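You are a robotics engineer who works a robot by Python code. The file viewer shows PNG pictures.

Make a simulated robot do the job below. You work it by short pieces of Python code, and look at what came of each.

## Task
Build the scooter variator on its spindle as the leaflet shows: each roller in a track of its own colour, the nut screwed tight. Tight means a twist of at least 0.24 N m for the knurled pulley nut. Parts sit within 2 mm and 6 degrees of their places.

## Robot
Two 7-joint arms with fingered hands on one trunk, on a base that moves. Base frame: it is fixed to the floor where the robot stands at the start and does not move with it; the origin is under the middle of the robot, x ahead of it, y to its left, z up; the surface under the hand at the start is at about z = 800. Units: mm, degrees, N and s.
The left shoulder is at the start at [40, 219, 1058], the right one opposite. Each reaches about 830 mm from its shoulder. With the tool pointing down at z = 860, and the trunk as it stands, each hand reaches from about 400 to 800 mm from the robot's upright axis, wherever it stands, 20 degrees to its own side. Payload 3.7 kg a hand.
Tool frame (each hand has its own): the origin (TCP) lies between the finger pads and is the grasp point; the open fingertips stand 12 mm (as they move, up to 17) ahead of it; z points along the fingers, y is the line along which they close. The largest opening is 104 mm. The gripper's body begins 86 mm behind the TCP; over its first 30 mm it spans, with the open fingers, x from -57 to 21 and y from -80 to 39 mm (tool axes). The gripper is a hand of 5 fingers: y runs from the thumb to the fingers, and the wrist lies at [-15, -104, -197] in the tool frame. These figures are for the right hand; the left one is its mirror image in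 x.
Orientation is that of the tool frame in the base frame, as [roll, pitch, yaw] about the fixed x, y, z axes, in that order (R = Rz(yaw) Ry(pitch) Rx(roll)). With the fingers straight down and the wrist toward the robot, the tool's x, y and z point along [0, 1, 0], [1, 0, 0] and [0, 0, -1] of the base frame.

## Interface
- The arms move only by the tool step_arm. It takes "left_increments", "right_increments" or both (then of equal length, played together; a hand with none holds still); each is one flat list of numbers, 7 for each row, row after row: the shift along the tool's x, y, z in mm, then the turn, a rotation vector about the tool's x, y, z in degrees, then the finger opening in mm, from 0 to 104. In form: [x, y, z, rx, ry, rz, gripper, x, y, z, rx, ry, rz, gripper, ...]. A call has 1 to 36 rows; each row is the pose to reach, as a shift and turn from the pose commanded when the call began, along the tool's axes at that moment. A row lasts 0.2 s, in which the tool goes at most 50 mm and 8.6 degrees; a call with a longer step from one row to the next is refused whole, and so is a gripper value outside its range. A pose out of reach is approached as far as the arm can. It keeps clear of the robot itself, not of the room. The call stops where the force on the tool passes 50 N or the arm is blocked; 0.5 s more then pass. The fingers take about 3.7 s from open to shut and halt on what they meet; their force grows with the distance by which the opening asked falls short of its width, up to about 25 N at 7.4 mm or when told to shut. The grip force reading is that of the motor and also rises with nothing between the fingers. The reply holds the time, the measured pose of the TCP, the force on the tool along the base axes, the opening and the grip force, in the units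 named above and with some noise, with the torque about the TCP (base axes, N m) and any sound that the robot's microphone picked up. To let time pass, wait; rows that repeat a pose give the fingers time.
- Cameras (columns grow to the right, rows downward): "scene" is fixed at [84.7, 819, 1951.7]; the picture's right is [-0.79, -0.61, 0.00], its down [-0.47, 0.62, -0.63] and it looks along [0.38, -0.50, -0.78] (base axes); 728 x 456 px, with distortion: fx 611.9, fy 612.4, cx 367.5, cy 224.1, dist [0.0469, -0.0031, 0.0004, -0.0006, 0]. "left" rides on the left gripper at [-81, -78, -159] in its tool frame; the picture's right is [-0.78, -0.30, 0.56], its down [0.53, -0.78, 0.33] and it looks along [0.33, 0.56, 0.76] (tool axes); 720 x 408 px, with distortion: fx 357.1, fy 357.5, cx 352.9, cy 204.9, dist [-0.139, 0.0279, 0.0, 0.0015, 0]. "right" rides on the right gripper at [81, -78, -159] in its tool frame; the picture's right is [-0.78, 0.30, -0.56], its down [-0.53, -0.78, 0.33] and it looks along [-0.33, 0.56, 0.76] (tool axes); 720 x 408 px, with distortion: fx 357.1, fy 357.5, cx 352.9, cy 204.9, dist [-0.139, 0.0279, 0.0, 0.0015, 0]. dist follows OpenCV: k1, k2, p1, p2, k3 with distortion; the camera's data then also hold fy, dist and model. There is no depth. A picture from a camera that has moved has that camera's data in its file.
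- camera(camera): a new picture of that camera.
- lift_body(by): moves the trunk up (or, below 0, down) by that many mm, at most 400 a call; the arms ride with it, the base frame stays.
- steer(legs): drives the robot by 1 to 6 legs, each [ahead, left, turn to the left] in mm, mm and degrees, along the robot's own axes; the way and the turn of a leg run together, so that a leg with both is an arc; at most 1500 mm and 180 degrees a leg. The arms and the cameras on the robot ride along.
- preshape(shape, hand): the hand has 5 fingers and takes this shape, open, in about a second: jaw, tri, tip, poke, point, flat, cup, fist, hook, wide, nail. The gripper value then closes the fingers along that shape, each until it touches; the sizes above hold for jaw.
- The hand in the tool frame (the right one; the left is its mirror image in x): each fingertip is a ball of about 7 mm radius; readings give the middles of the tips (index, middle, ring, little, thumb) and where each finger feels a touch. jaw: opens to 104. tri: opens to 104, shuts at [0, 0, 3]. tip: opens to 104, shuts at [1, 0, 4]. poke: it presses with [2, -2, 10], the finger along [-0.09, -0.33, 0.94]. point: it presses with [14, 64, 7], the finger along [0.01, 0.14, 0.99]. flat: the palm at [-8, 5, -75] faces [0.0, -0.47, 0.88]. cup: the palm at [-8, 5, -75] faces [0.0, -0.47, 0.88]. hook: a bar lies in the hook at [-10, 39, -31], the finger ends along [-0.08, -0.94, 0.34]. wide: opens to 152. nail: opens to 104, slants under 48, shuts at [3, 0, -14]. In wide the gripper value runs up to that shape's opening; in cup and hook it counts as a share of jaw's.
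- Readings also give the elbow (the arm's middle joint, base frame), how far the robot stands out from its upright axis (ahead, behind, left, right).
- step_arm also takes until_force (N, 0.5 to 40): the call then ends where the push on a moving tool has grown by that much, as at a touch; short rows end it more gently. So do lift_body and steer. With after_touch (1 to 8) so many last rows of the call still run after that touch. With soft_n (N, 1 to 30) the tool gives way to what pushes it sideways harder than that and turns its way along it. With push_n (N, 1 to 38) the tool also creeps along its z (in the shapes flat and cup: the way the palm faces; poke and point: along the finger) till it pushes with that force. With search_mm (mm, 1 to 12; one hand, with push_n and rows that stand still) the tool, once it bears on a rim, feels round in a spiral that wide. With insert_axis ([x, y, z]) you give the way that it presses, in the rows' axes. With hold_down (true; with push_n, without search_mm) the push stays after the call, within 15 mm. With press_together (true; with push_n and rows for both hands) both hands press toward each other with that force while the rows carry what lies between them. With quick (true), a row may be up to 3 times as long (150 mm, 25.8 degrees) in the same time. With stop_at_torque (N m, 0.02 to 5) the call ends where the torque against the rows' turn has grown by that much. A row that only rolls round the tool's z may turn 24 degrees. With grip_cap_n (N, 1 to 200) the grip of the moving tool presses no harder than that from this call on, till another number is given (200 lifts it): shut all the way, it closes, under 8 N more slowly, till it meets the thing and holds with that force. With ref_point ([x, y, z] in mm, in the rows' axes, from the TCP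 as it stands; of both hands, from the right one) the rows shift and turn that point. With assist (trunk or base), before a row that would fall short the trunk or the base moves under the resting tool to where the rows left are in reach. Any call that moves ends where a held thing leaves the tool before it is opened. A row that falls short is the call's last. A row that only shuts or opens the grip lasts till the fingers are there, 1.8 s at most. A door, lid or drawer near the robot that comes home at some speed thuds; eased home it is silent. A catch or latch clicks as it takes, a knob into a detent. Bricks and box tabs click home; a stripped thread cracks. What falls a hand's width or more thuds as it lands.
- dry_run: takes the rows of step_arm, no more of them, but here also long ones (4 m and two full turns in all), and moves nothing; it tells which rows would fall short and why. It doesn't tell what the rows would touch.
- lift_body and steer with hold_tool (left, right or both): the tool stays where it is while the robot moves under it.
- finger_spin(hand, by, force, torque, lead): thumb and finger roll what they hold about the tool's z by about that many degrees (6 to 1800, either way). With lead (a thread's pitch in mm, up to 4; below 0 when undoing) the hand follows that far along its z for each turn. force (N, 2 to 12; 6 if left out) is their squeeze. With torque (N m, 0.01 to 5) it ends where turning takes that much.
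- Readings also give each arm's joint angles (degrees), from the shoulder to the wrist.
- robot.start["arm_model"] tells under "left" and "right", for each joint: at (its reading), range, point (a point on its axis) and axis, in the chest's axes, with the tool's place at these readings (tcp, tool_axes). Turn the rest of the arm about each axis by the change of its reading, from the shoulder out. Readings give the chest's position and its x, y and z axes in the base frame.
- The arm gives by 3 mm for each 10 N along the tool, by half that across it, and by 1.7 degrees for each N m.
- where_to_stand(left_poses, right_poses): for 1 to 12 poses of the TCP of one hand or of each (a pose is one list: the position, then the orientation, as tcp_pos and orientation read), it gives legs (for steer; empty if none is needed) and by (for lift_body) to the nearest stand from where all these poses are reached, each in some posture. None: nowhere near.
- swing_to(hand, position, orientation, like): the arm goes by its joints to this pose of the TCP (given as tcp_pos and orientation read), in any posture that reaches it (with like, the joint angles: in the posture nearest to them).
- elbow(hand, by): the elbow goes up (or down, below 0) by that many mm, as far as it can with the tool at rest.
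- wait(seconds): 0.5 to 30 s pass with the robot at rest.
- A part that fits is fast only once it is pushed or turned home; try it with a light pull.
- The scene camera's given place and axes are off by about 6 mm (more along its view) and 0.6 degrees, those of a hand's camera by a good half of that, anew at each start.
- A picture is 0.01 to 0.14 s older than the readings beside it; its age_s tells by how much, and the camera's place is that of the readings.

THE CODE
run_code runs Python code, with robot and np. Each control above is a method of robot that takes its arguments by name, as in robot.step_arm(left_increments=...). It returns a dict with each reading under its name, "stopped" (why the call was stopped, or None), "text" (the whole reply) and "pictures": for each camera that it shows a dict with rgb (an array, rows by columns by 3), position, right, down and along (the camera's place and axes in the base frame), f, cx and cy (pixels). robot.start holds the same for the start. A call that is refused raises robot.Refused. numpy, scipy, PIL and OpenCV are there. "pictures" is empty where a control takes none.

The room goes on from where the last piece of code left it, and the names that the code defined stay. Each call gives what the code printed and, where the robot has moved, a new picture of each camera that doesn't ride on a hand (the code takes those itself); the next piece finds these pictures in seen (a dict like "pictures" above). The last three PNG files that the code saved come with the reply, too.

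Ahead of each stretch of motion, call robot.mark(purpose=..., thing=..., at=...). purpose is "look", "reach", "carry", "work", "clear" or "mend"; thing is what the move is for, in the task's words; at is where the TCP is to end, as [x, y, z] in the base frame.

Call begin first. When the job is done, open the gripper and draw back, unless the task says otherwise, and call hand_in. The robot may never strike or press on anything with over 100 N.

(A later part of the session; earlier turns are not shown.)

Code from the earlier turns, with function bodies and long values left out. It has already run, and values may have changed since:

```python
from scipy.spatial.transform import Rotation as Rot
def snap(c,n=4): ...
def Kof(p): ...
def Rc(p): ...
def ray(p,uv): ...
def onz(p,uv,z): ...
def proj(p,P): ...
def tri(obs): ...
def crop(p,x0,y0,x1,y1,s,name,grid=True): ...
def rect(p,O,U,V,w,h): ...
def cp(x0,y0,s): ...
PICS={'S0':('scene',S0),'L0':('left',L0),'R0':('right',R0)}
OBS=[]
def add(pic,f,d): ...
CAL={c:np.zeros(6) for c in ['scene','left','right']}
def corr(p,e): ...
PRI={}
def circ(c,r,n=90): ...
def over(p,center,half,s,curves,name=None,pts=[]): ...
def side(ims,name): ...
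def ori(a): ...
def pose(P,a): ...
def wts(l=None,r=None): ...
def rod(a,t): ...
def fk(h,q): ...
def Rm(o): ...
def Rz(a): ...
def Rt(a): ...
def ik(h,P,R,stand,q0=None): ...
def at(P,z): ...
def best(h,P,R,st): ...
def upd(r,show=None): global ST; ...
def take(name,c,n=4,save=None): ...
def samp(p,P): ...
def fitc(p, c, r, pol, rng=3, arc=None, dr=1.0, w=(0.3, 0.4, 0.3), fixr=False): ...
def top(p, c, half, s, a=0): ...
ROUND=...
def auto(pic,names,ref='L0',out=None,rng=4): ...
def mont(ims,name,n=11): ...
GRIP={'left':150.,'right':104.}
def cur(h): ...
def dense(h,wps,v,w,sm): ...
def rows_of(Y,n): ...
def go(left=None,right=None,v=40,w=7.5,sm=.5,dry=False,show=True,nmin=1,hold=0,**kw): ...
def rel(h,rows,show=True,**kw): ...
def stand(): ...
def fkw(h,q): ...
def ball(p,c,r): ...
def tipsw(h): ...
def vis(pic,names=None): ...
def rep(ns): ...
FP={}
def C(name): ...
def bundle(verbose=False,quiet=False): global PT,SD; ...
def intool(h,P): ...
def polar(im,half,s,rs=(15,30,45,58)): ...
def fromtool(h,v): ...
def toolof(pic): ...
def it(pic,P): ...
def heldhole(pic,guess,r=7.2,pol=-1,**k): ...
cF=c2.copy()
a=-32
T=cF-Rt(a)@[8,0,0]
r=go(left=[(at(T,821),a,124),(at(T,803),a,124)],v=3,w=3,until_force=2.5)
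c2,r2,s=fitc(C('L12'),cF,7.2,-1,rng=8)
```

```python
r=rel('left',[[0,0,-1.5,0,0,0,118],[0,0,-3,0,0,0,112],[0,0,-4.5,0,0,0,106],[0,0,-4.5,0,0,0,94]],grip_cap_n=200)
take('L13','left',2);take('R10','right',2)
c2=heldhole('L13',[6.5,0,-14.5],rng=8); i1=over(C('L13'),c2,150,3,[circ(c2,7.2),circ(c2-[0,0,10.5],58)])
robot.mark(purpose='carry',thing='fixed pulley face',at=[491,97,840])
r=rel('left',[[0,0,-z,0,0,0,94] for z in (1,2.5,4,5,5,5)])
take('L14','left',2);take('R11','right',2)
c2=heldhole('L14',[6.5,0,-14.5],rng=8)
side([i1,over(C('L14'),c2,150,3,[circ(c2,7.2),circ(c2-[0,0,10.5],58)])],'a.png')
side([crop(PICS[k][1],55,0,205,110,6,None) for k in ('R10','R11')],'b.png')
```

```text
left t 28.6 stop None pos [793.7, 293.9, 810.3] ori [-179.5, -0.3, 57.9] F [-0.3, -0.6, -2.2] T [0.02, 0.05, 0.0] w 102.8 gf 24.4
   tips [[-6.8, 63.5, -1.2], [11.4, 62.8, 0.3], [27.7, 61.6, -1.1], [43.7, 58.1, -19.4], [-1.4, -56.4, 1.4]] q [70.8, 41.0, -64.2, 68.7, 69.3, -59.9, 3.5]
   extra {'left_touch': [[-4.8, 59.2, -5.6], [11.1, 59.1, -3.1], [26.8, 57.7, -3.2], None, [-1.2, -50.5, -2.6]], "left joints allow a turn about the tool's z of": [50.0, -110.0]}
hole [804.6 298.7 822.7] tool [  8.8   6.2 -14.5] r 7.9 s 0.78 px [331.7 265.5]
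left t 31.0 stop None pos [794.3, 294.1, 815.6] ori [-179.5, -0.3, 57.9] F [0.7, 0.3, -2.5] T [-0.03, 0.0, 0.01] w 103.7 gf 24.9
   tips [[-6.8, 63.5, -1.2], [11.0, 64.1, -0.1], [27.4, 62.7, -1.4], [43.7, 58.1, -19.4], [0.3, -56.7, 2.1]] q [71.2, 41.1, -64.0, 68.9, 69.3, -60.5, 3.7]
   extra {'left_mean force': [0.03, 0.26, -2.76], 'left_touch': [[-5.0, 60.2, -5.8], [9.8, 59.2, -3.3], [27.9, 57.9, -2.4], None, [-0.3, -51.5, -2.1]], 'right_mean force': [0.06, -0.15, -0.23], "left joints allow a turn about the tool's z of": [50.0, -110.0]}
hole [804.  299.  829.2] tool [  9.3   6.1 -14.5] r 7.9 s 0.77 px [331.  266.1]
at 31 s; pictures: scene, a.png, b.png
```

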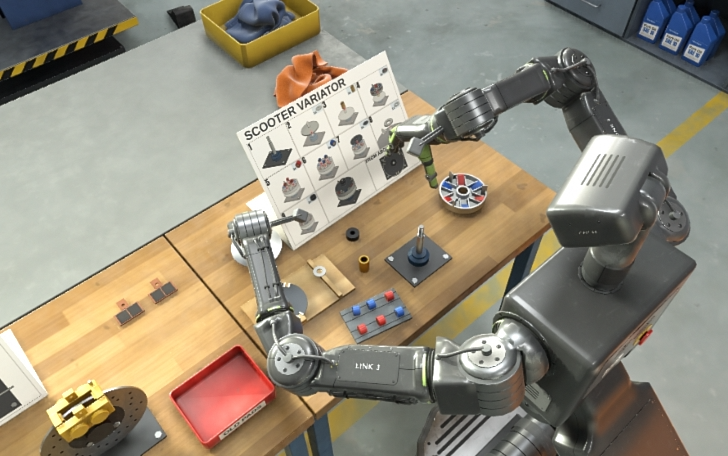

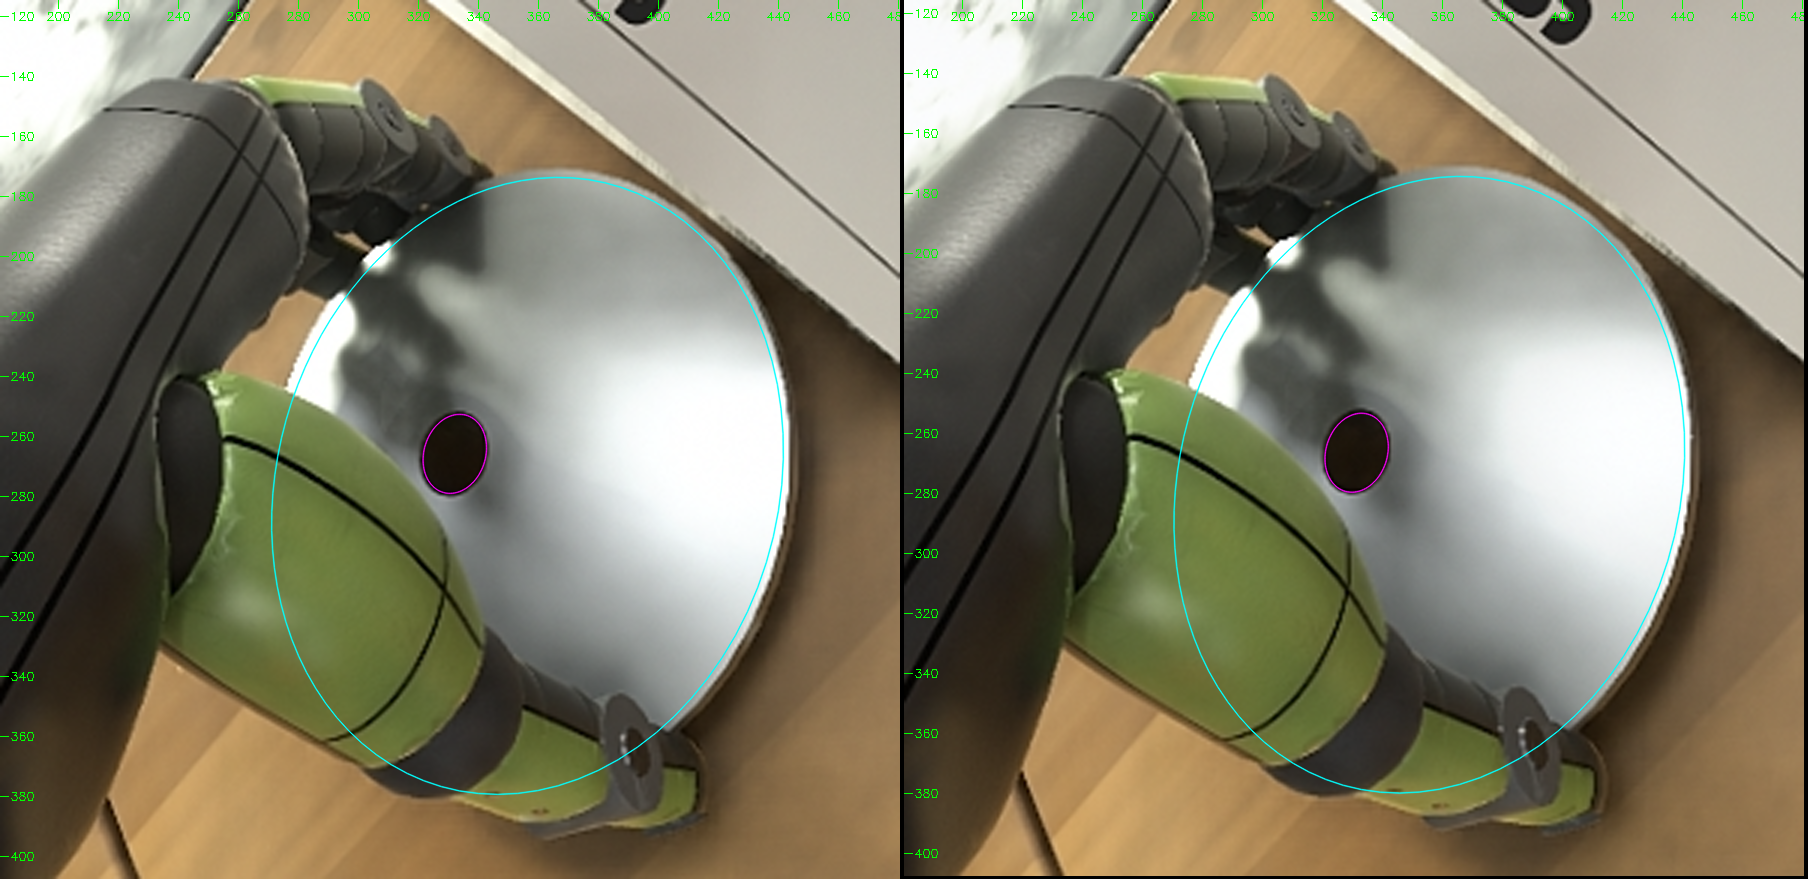

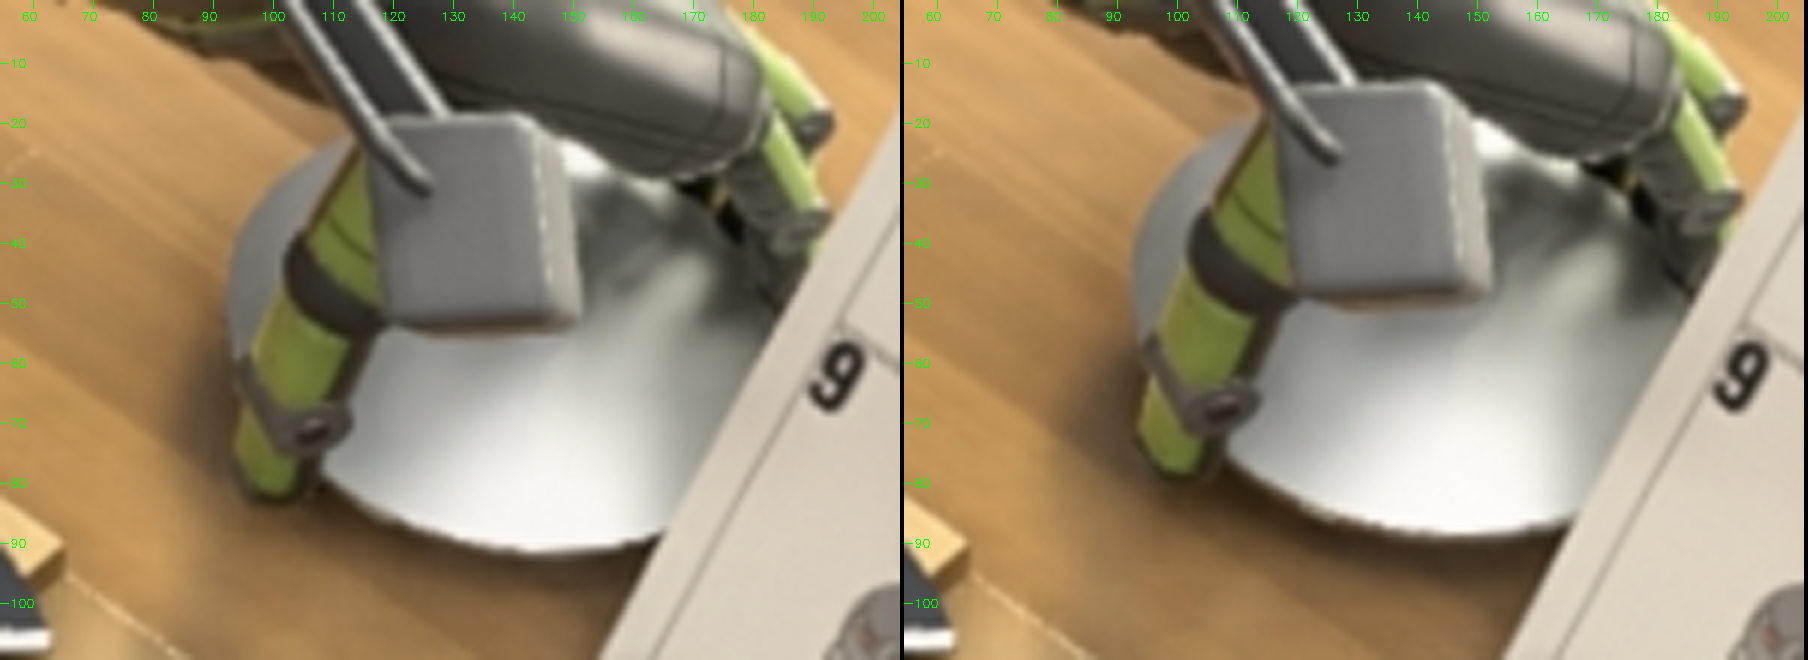

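```python
PRI['k1']=(np.array([953,259,800.5]),np.array([50,50,.7]))
bundle(); rep('sp b1 washer sleeve')
sp=PT['sp']; a=-48
T=at(sp,943)-Rt(a)@[8,5,0]
lw=[([792,298,850],-32),([730,315,905],-36),([570,175,965],-45),(at(T,960),a),(T,a)]
rw=[([500,-130,1040],25)]
go(left=lw,right=rw,v=26,sm=.9,dry=True)
robot.mark(purpose='carry',thing='fixed pulley face',at=[T[0],T[1],836])
r=go(left=lw,right=rw,v=26,sm=.9)
take('L15','left',3,'a.png');take('R12','right',3,'b.png');take('S4','scene',3)
c2=heldhole('L15',[8,5,-17],rng=8)
```

```text
scene [-2.16 -0.07 10.59  0.01  0.17  0.65] [3.15 3.02 3.21 0.13 0.13 0.14]
left [-2.25 -2.06 -3.95 -0.23 -0.41 -0.03] [1.26 1.16 1.65 0.12 0.12 0.14]
right [-0.84  2.31  6.11 -0.01  0.16 -0.2 ] [1.27 1.21 1.72 0.13 0.14 0.14]
sp [490.8  97.  923.5] [('R0', 0.2, 0.0), ('L0', 0.1, -0.1), ('S0', 0.4, 0.0), ('R1', -0.1, -0.2), ('R3', -0.2, 0.0)]
b1 [539.6 136.9 809.3] [('R0', 0.0, 0.1), ('L0', -0.0, 0.1), ('L1', 0.0, -0.1), ('R1', -0.0, -0.1), ('R3', -0.0, 0.0)]
washer [642.4 266.2 821.8] [('R0', 0.2, 0.1), ('L0', 0.0, -0.1), ('S0', -0.1, -0.1), ('L1', -0.1, -0.2), ('R1', 0.1, -0.0), ('L4', 0.3, 0.3), ('R3', 0.0, -0.0)]
sleeve [574.7 191.2 838.9] [('R0', 0.1, 0.1), ('L0', -0.2, -0.1), ('S0', 0.1, 0.1), ('L1', 0.0, -0.1), ('R1', 0.0, 0.1), ('R3', -0.1, -0.1)]
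22 rows: every row is in reach
left fingertips at the last pose, as now bent (base frame): [[519.0, 44.0, 943.0], [531.0, 56.0, 942.0], [543.0, 67.0, 943.0], [551.0, 82.0, 962.0], [443.0, 137.0, 939.0]]
right fingertips at the last pose, as now bent (base frame): [[549.0, -101.0, 1037.0], [557.0, -116.0, 1036.0], [564.0, -131.0, 1040.0], [569.0, -146.0, 1059.0], [445.0, -156.0, 1038.0]]
left t 36.2 stop None pos [480.9, 96.0, 941.4] ori [179.9, -0.2, 41.9] F [0.2, 0.4, -3.1] T [-0.04, 0.03, -0.01] w 104.3 gf 25.0
   tips [[-5.7, 62.7, -0.8], [11.2, 63.1, -0.5], [26.7, 61.8, 0.0], [43.7, 58.1, -19.4], [-0.2, -57.0, 2.2]] q [84.3, 29.2, -65.7, 127.0, 66.7, -90.7, 56.1]
right t 36.2 stop None pos [498.8, -131.4, 1039.8] ori [179.8, -0.4, 114.8] F [0.0, -0.1, 0.4] T [0.01, 0.02, -0.02] w 103.8 gf 0.1
   tips [[6.2, 57.5, 2.1], [-11.5, 59.0, 4.0], [-27.9, 58.9, 0.7], [-43.1, 57.2, -19.0], [0.2, -59.0, 1.7]] q [100.5, 59.8, -66.9, 110.0, -83.7, 82.4, -162.9]
   extra {'left_touch': [[-5.2, 58.9, -5.1], [10.2, 58.6, -1.1], [26.2, 57.1, -3.4], None, [-0.8, -52.6, -2.2]], "left joints allow a turn about the tool's z of": [210.0, -150.0], "right joints allow a turn about the tool's z of": [180.0, 0.0]}
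hole [488.8  97.8 957.1] tool [  7.    3.9 -17. ] r 7.5 s 0.97 px [332.1 266.6]
at 36 s; pictures: scene, a.png, b.png
```

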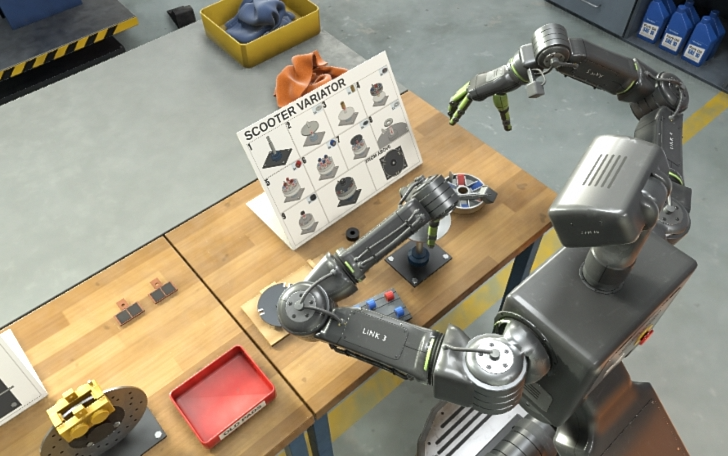

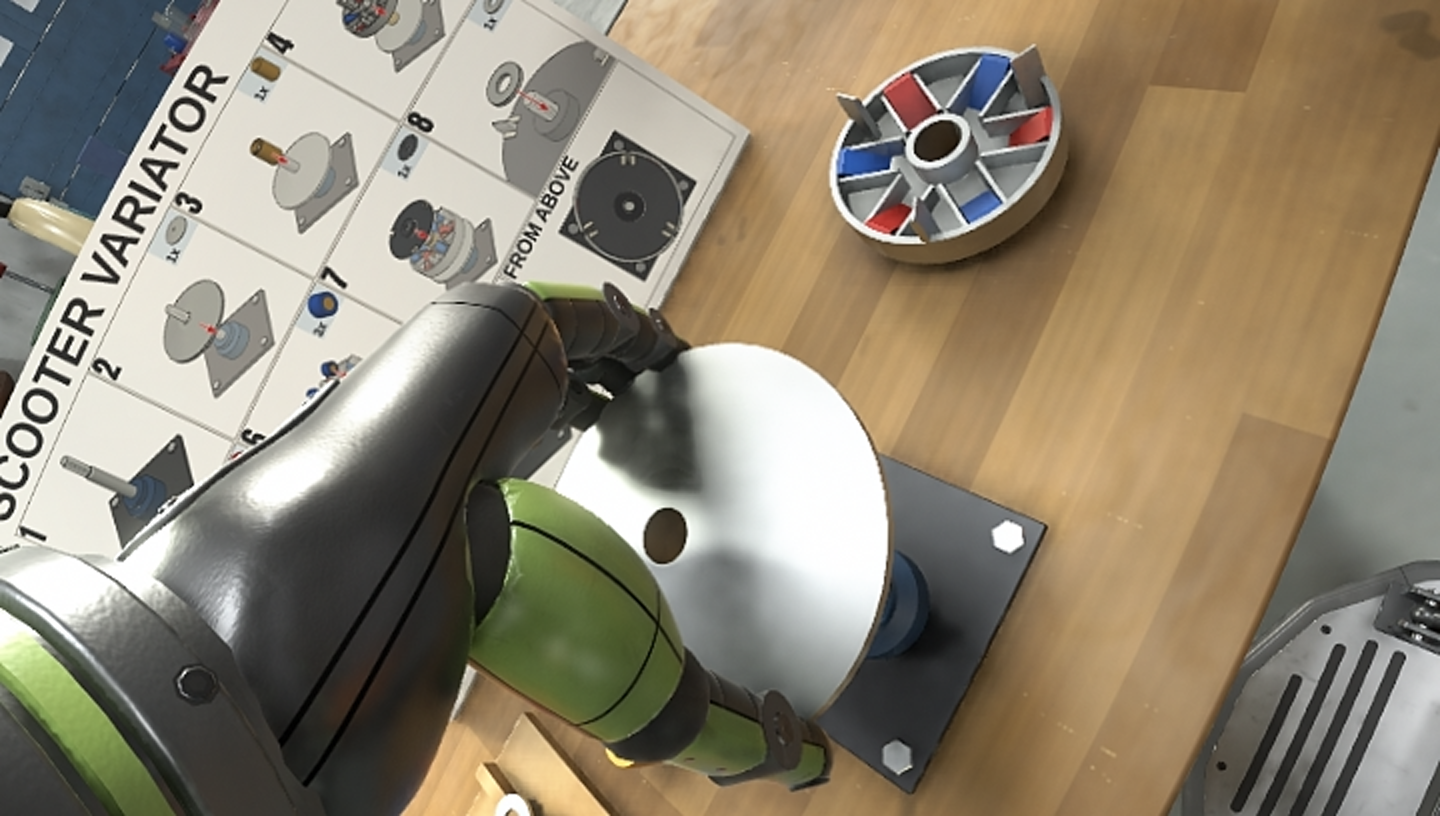

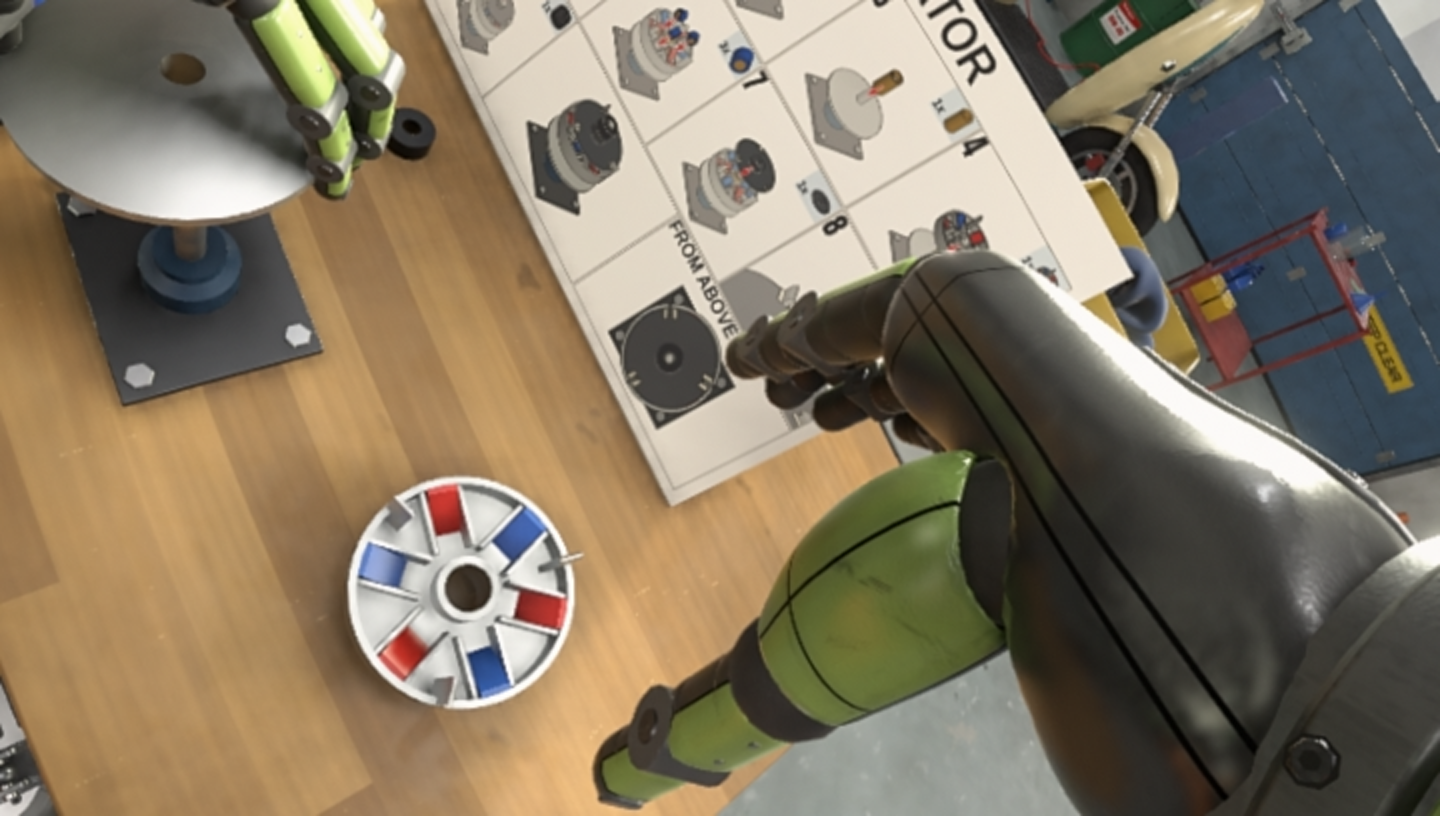

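```python
import inspect
src_b=None
FS=np.array([.8,.8,.8,.09,.09,.09])
def bundle(verbose=False,quiet=False):
    global PT,SD
    from collections import Counter
    cnt=Counter(o[1] for o in OBS)
    names=sorted(n for n in cnt if cnt[n]>1 or n in PRI); ni={n:i for i,n in enumerate(names)}
    P=np.array([PT[n] if n in PT else PRI[n][0] if n in PRI else tri([(C(o[0]),o[2]) for o in OBS if o[1]==n])[0] for n in names],float)
    cams=list(CAL); pn=[k for k in PICS if any(o[0]==k and o[1] in ni for o in OBS)]
    sig={'scene':np.array([4,4,8,.4,.4,.4]),'left':np.array([2.2,2.2,4,.25,.25,.25])};sig['right']=sig['left']
    nF=18+6*len(pn); x=np.concatenate([CAL[c] for c in cams]+[FP.get(k,np.zeros(6)) for k in pn]+[P.ravel()])
    w0=np.concatenate([1/sig[c] for c in cams]+[1/FS*(100 if PICS[k][0]=='scene' else 1) for k in pn]+[np.ones(3)/PRI[n][1] if n in PRI else np.ones(3)*1e-3 for n in names])
    m0=np.concatenate([np.zeros(nF)]+[PRI[n][0] if n in PRI else P[i] for i,n in enumerate(names)])
    for it in range(8):
        Hs=np.diag(w0**2); g=w0**2*(x-m0)
        for j,k in enumerate(pn):
            c,p=PICS[k]; ci=6*cams.index(c); ob=[o for o in OBS if o[0]==k and o[1] in ni]; ids=[ni[o[1]] for o in ob]
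            e=x[ci:ci+6]+x[18+6*j:24+6*j]; Pp=x[nF:].reshape(-1,3)[ids]; q=corr(p,e); u=proj(q,Pp)
            Je=np.stack([(proj(corr(p,e+1e-3*d),Pp)-u)/1e-3 for d in np.eye(6)],2); Jp=np.stack([(proj(q,Pp+1e-3*d)-u)/1e-3 for d in np.eye(3)],2)
            for a,o in enumerate(ob):
                s=np.hypot(.3,.25*p['f']/np.linalg.norm(Pp[a]-p['position'])); r=(u[a]-o[2])/s; w=1/np.sqrt(1+r@r/4)
                J=np.hstack([Je[a],Je[a],Jp[a]])/s; ii=np.r_[ci:ci+6,18+6*j:24+6*j,nF+3*ids[a]:nF+3*ids[a]+3]
                Hs[np.ix_(ii,ii)]+=w*J.T@J; g[ii]+=w*J.T@r
        x-=np.linalg.solve(Hs,g)
    cov=np.sqrt(np.diag(np.linalg.inv(Hs)))
    for i,c in enumerate(cams):
        CAL[c]=x[6*i:6*i+6]
        if not quiet: print(c,CAL[c].round(2),cov[6*i:6*i+6].round(2))
    for j,k in enumerate(pn): FP[k]=x[18+6*j:24+6*j]
    PT=dict(zip(names,x[nF:].reshape(-1,3))); SD=dict(zip(names,cov[nF:].reshape(-1,3)))
ROUND['hub']=(11.3,-1)
ims=auto('L15','b2 b4 hub'.split(),rng=6)+auto('R12','b3 b4 hub nut'.split(),rng=6)
mont(ims,'c.png')
add('L15',cp(0,0,2),dict(pNR=(1047,524),pNL=(913,793),lB=(749,133)));add('R12',cp(0,0,2),dict(pNR=(123,402),pFR=(322,348),lB=(671,503)))
add('R0',cp(105,160,7),dict(pNR=(639,956),pNL=(66,451),pFR=(1011,534)));add('L0',cp(545,55,8),dict(pNR=(1009,607),pNL=(295,891),pFR=(711,181)))
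OBS[:]=[o for o in OBS if o[1] not in('lB','lC')]
c3,r3,s=fitc(C('R12'),onz(C('R12'),(91,34),c2[2]),7.3,-1,rng=3,w=(0,0,1));print(c3,r3,s)
OBS.append(('L15','fh',proj(C('L15'),c2)[0]));OBS.append(('R12','fh',proj(C('R12'),c3)[0]))
bundle(); rep('fh sp hub b4 pNR'); print(FP['L15'].round(2),FP['R12'].round(2)); print(np.mean([PT[k] for k in 'b1 b2 b3 b4'.split()],0))
fh=PT['fh'];sp=PT['sp'];cv=[circ(fh,7.4),circ(fh-[0,0,10.5],58),circ(at(sp,830),7),circ(at(sp,830),17.5)]
side([over(C('L15'),fh,150,3,cv),over(C('R12'),(100,90),100,4,cv)],'a.png')
```

```text
[489.04573359 100.42093238 957.09928226] 7.077800995361515 0.43946151055096455
scene [-1.25 -1.47 10.55 -0.08  0.16  0.81] [3.01 3.11 2.99 0.13 0.12 0.12]
left [-1.93 -1.93 -4.31 -0.21 -0.42  0.09] [1.27 1.14 1.67 0.11 0.11 0.12]
right [-0.87  2.68  6.19 -0.09  0.09 -0.17] [1.3  1.2  1.75 0.12 0.14 0.11]
fh [488.   97.2 958.3] [('L15', -0.0, 0.0), ('R12', -0.0, 0.0)]
sp [490.   97.6 923.3] [('R0', 0.0, 0.1), ('L0', 0.1, -0.1), ('S0', 0.2, -0.1), ('R1', -0.1, -0.1), ('R3', -0.1, -0.1)]
hub [ 506.5 -120.2  830.8] [('R0', -0.1, -0.1), ('S0', 0.1, 0.3), ('L15', 0.1, -0.2), ('R12', 0.2, -0.2)]
b4 [441.6  57.8 809.4] [('R0', -0.0, -0.1), ('L0', -0.2, -0.0), ('R1', 0.0, -0.0), ('R3', 0.0, 0.1), ('L15', 0.5, -0.1), ('R12', 0.1, -0.1)]
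pNR [428.7  49.9 807.8] [('L15', -0.3, 0.4), ('R12', -0.1, 0.2), ('R0', 0.2, 0.2), ('L0', 0.1, -0.1)]
[-0.19 -0.5  -0.03  0.07  0.01  0.05] [ 0.45  0.65  0.42 -0.04  0.05 -0.06]
[490.05010114  97.65815486 809.74670557]
at 36 s; pictures: c.png, a.png
```

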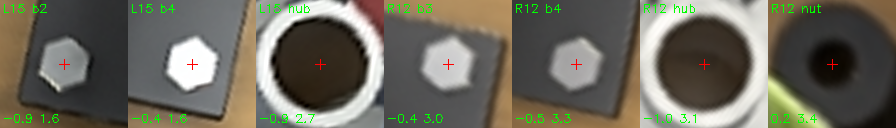

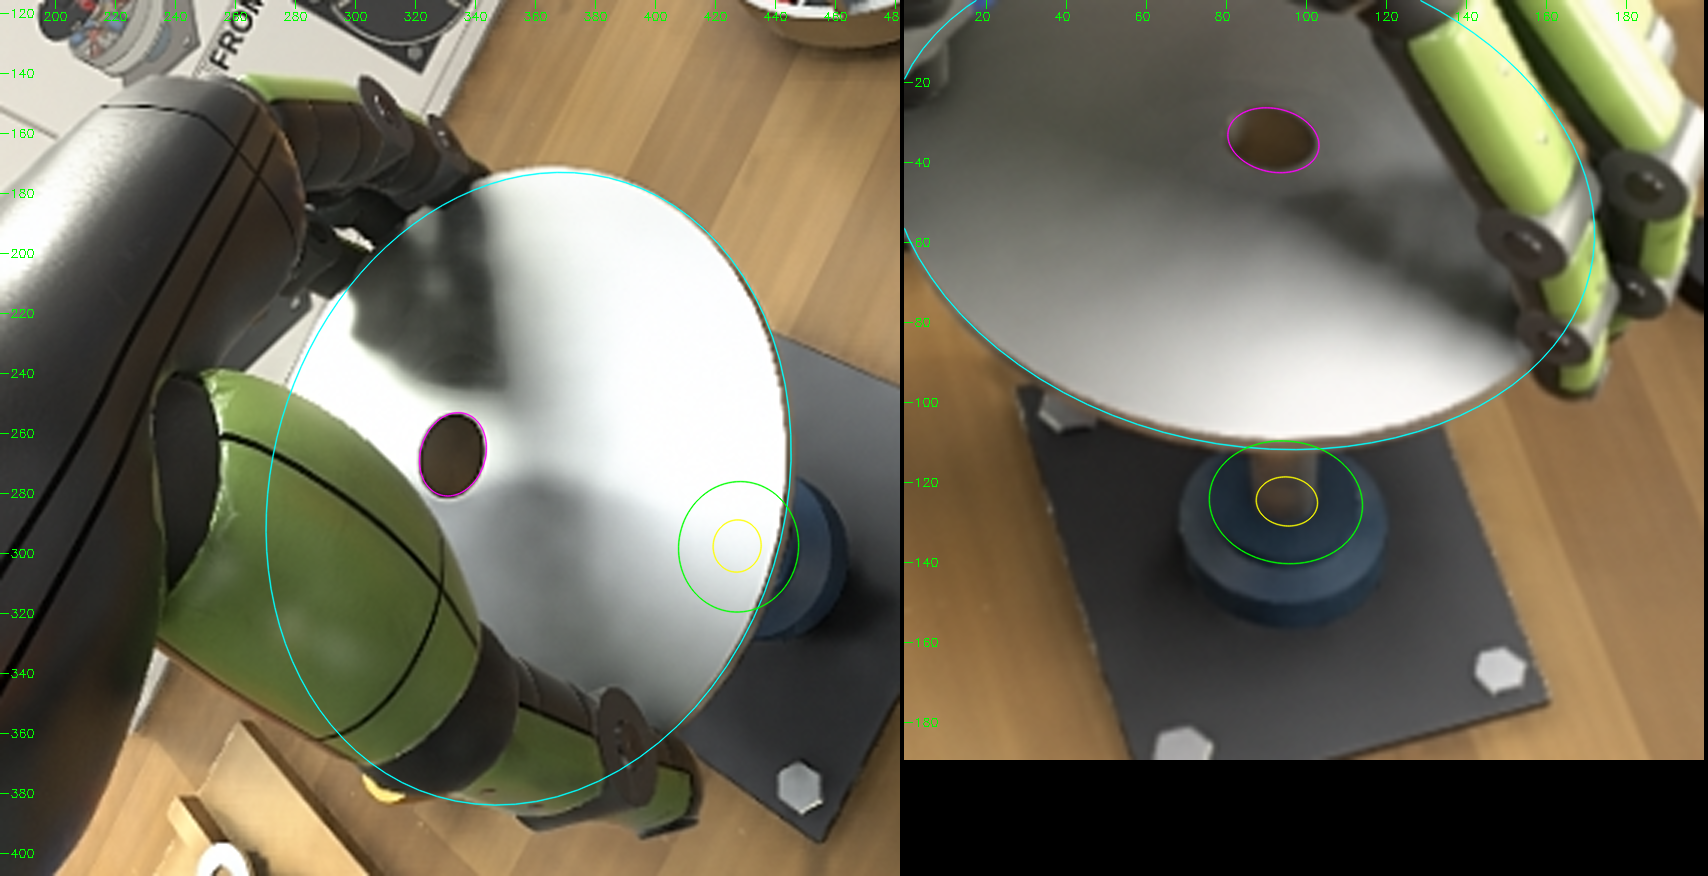

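```python
P,R=cur('left'); Rn=R@Rot.from_rotvec([0.8,0,0],degrees=True).as_matrix()
P1=P+[1.8,0.6,-6]
r=go(left=[(P1,Rn),(at(P1,904),Rn)],v=5,until_force=3)
take('L16','left',3);take('R13','right',3)
c2=heldhole('L16',[7,4,-17],rng=3)
side([over(C('L16'),sp,50,8,[circ(sp,5.2)]),over(C('R13'),sp,40,10,[circ(sp,5.2)])],'a.png')
```

```text
left t 38.5 stop None pos [482.9, 96.9, 904.3] ori [-179.3, -0.2, 42.1] F [-0.7, 0.3, -2.6] T [-0.01, 0.03, 0.0] w 104.3 gf 25.5
   tips [[-5.7, 62.7, -0.8], [11.2, 63.1, -0.5], [26.7, 61.8, 0.0], [43.7, 58.1, -19.4], [-0.2, -57.0, 2.2]] q [80.2, 30.5, -70.0, 127.9, 61.3, -87.4, 56.1]
   extra {'left_touch': [[-5.4, 59.1, -4.7], [10.1, 59.6, -2.1], [25.9, 57.1, -3.1], None, [-0.3, -51.8, -2.1]], "left joints allow a turn about the tool's z of": [220.0, -150.0]}
hole [491.3  99.3 921.2] tool [  7.2   3.9 -17. ] r 7.6 s 0.93 px [331.6 266.5]
at 38 s; pictures: scene, a.png
```

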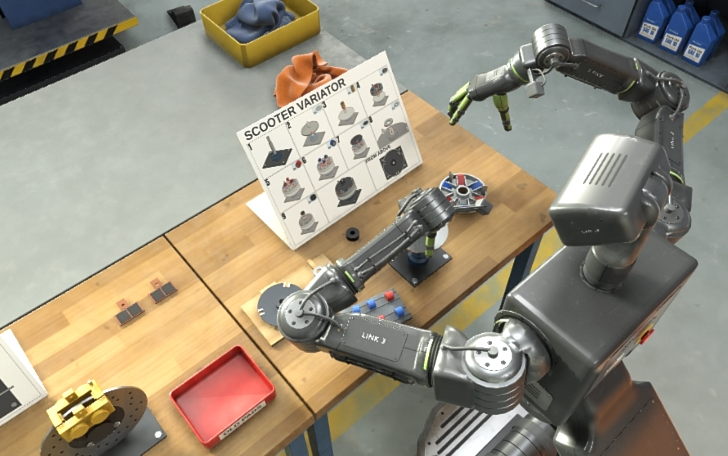

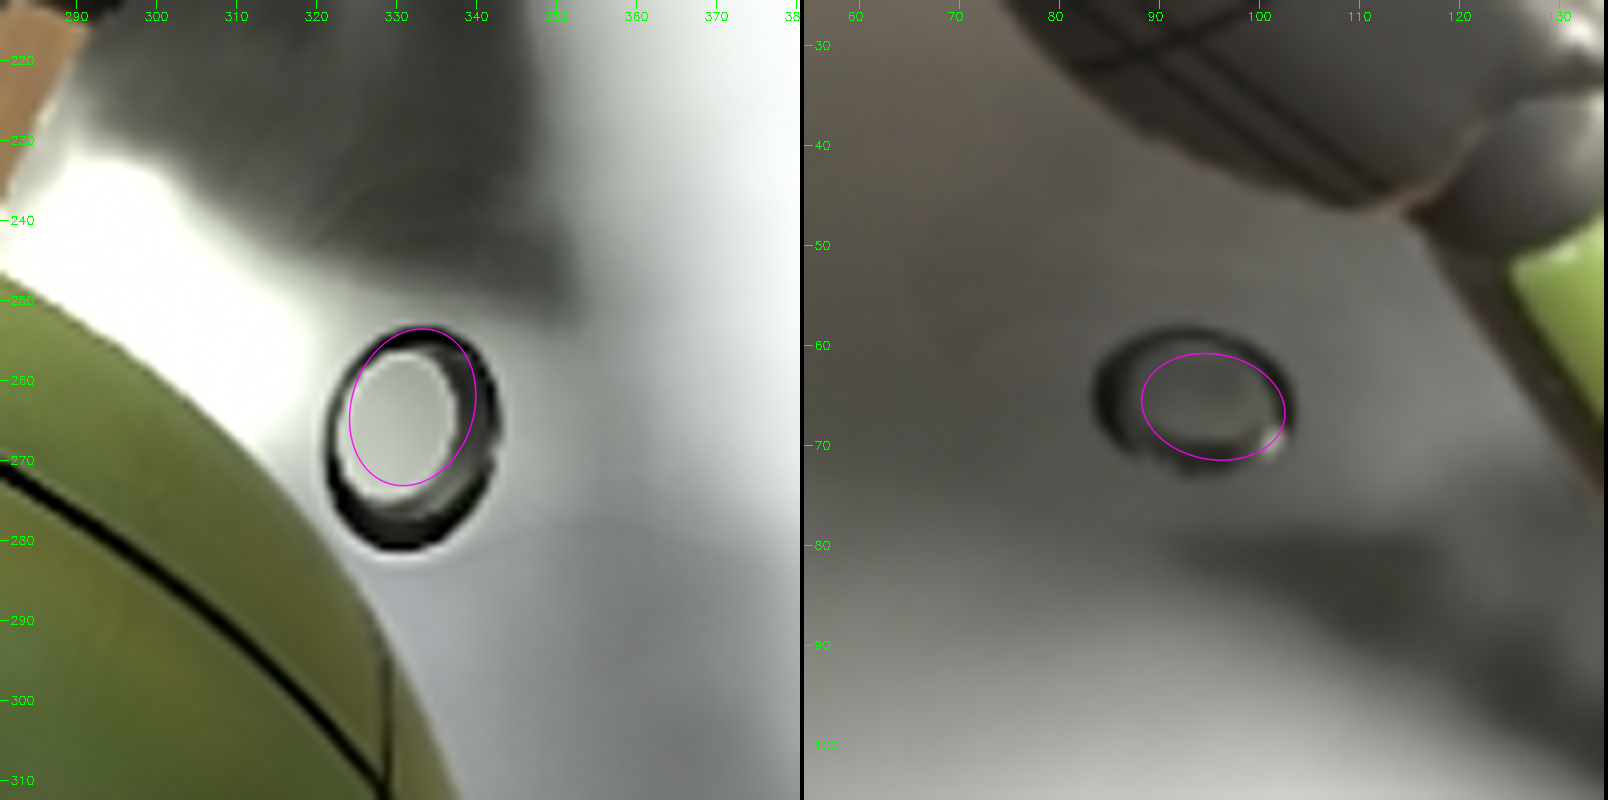

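```python
def wrel(h,ds,g=None,**kw):
    P,R=cur(h); return rel(h,[list(np.array(d,float)@R)+[0,0,0,GRIP[h] if g is None else g] for d in ds],**kw)
r=wrel('left',[[.6,0,-z] for z in list(range(3,60,5))+[61,64,66,68,70,72]],until_force=5)
take('L17','left',3);take('R14','right',3)
c2=heldhole('L17',[7,4,-17],rng=3)
side([over(C('L17'),at(sp,880),130,3,[circ(sp,5.2)]),over(C('R14'),at(sp,860),90,5,[circ(sp,5.2),circ(at(sp,843),58)])],'a.png')
```

```text
left t 42.4 stop stopped in row 17 (left hand): the force on the tool changed by as much as was asked; the commanded pose now lies on the row's line, as far along as the tool got pos [483.3, 96.5, 840.8] ori [-179.3, -0.2, 41.9] F [-0.4, -0.6, -0.7] T [0.07, 0.05, 0.01] w 104.5 gf 24.2
   tips [[-6.6, 61.5, -0.1], [9.6, 62.7, -0.2], [26.3, 60.8, -0.3], [43.7, 58.1, -19.4], [-1.1, -57.9, 1.7]] q [72.1, 31.8, -75.8, 128.2, 50.4, -82.5, 55.9]
   extra {'left_touch': [[-4.9, 58.3, -5.0], [9.6, 58.2, -2.1], [25.9, 57.0, -3.2], None, [0.2, -51.3, -1.9]], "left joints allow a turn about the tool's z of": [220.0, -110.0], 'stopped in row 17 (left hand)': "the force on the tool changed by as much as was asked; the commanded pose now lies on the row's line, as far along as the tool got"}
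hole [489.1 101.9 855.5] tool [  7.7  -0.  -16.9] r 5.0 s 0.32 px [332.8 273.6]
at 42 s; pictures: scene, a.png
```

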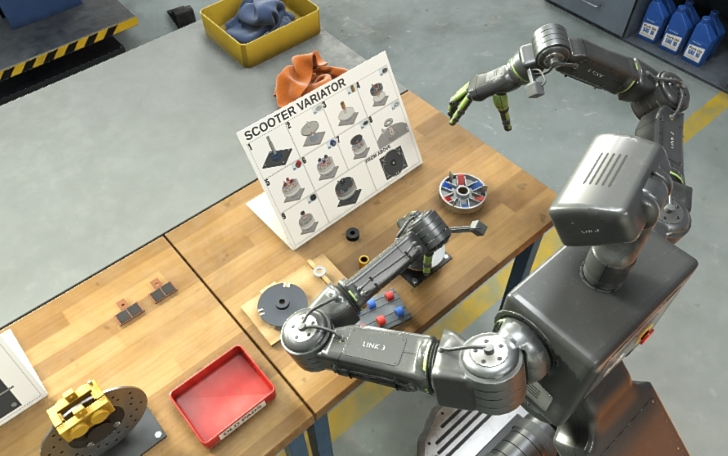

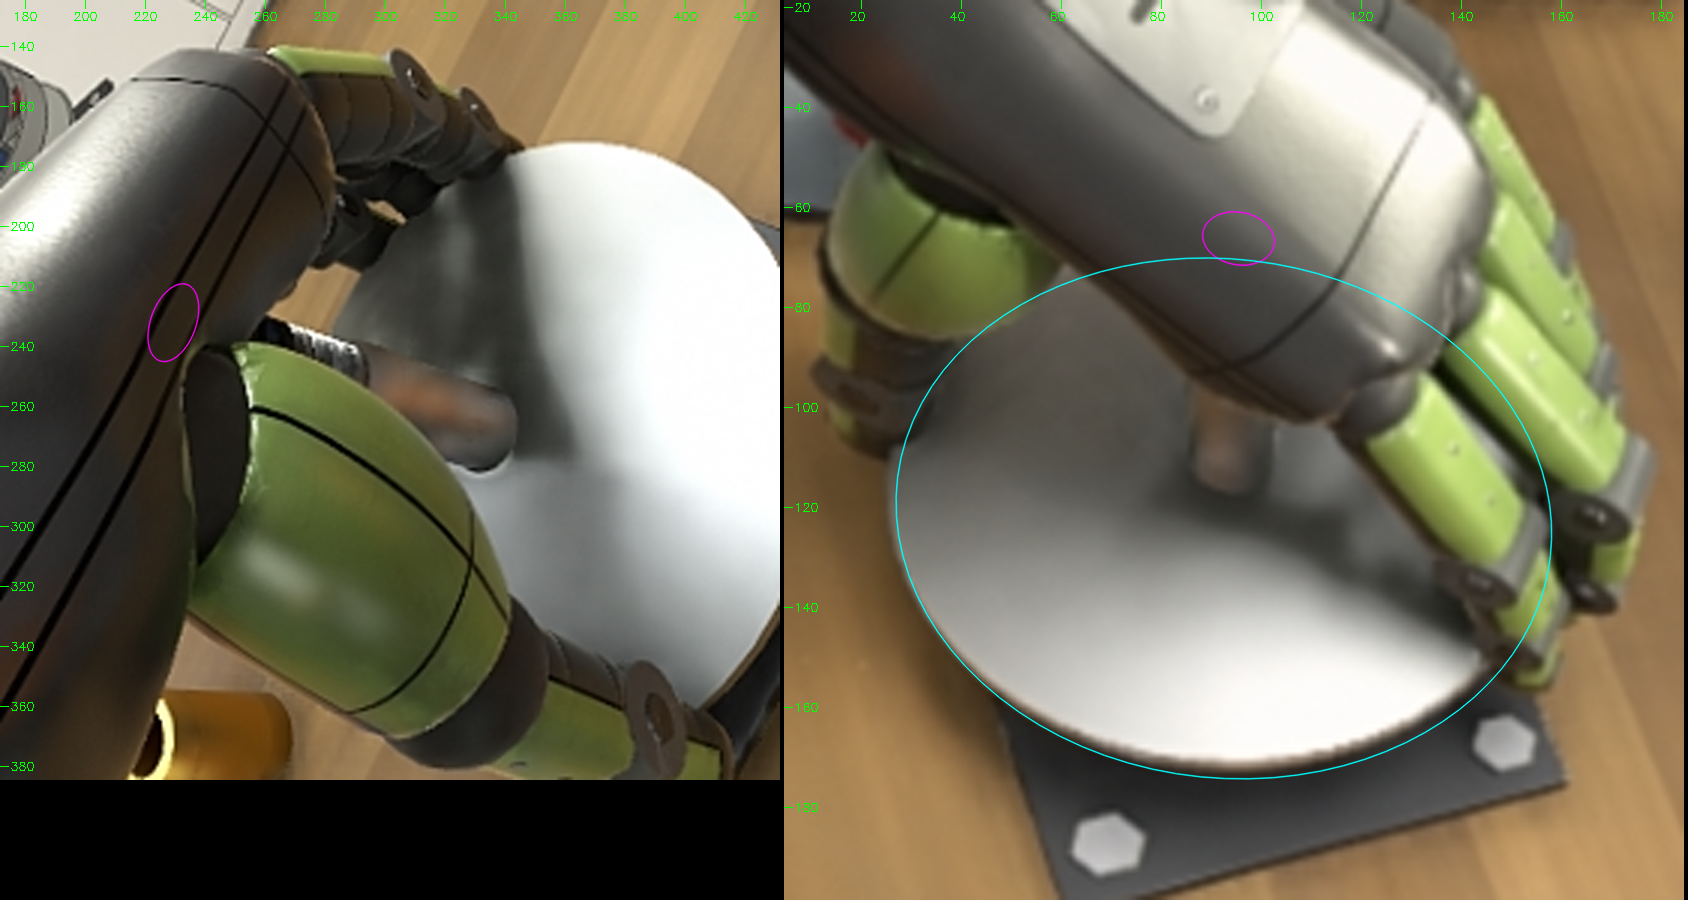

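```python
P,R=cur('left'); sl=PT['sleeve']; a=-44
robot.mark(purpose='clear',thing='fixed pulley face',at=[P[0],P[1],880])
r=rel('left',[[0,0,0,0,0,0,124]],show=False)
T=sl-Rt(a)@[2,0,0]
robot.mark(purpose='reach',thing='sleeve',at=[T[0],T[1],830])
r=go(left=[(at(P,885),-48,124),(at(P+[40,42,0],890),-47,110),(at(T,880),a,60),(at(T,862),a,50)],v=13)
take('L18','left',3,'b.png');take('R15','right',3)
ims=auto('L18',[n for n in vis('L18') if n in 'sleeve hub'.split()]); mont(ims,'c.png')
side([over(C('L18'),sl,130,3,[circ(sl,7.3),circ(sl,11),circ(at(sl,801),11)]),over(C('R15'),at(sp,860),90,5,[circ(sp,5.2),circ(at(sp,843),58),circ(at(sp,854),7.3)])],'a.png')
```

```text
left t 47.6 stop None pos [572.2, 189.5, 861.5] ori [179.9, 0.2, 46.0] F [1.0, 0.2, 0.4] T [-0.01, 0.02, -0.01] w 51.9 gf 2.3
   tips [[-6.7, 31.5, 3.8], [9.8, 33.1, 4.2], [27.4, 32.9, -0.2], [42.9, 34.7, -12.0], [-0.2, -35.3, 3.1]] q [71.8, 50.0, -68.1, 121.7, 61.9, -72.5, 37.7]
   extra {"left joints allow a turn about the tool's z of": [200.0, -130.0]}
at 48 s; pictures: scene, b.png, c.png, a.png
```

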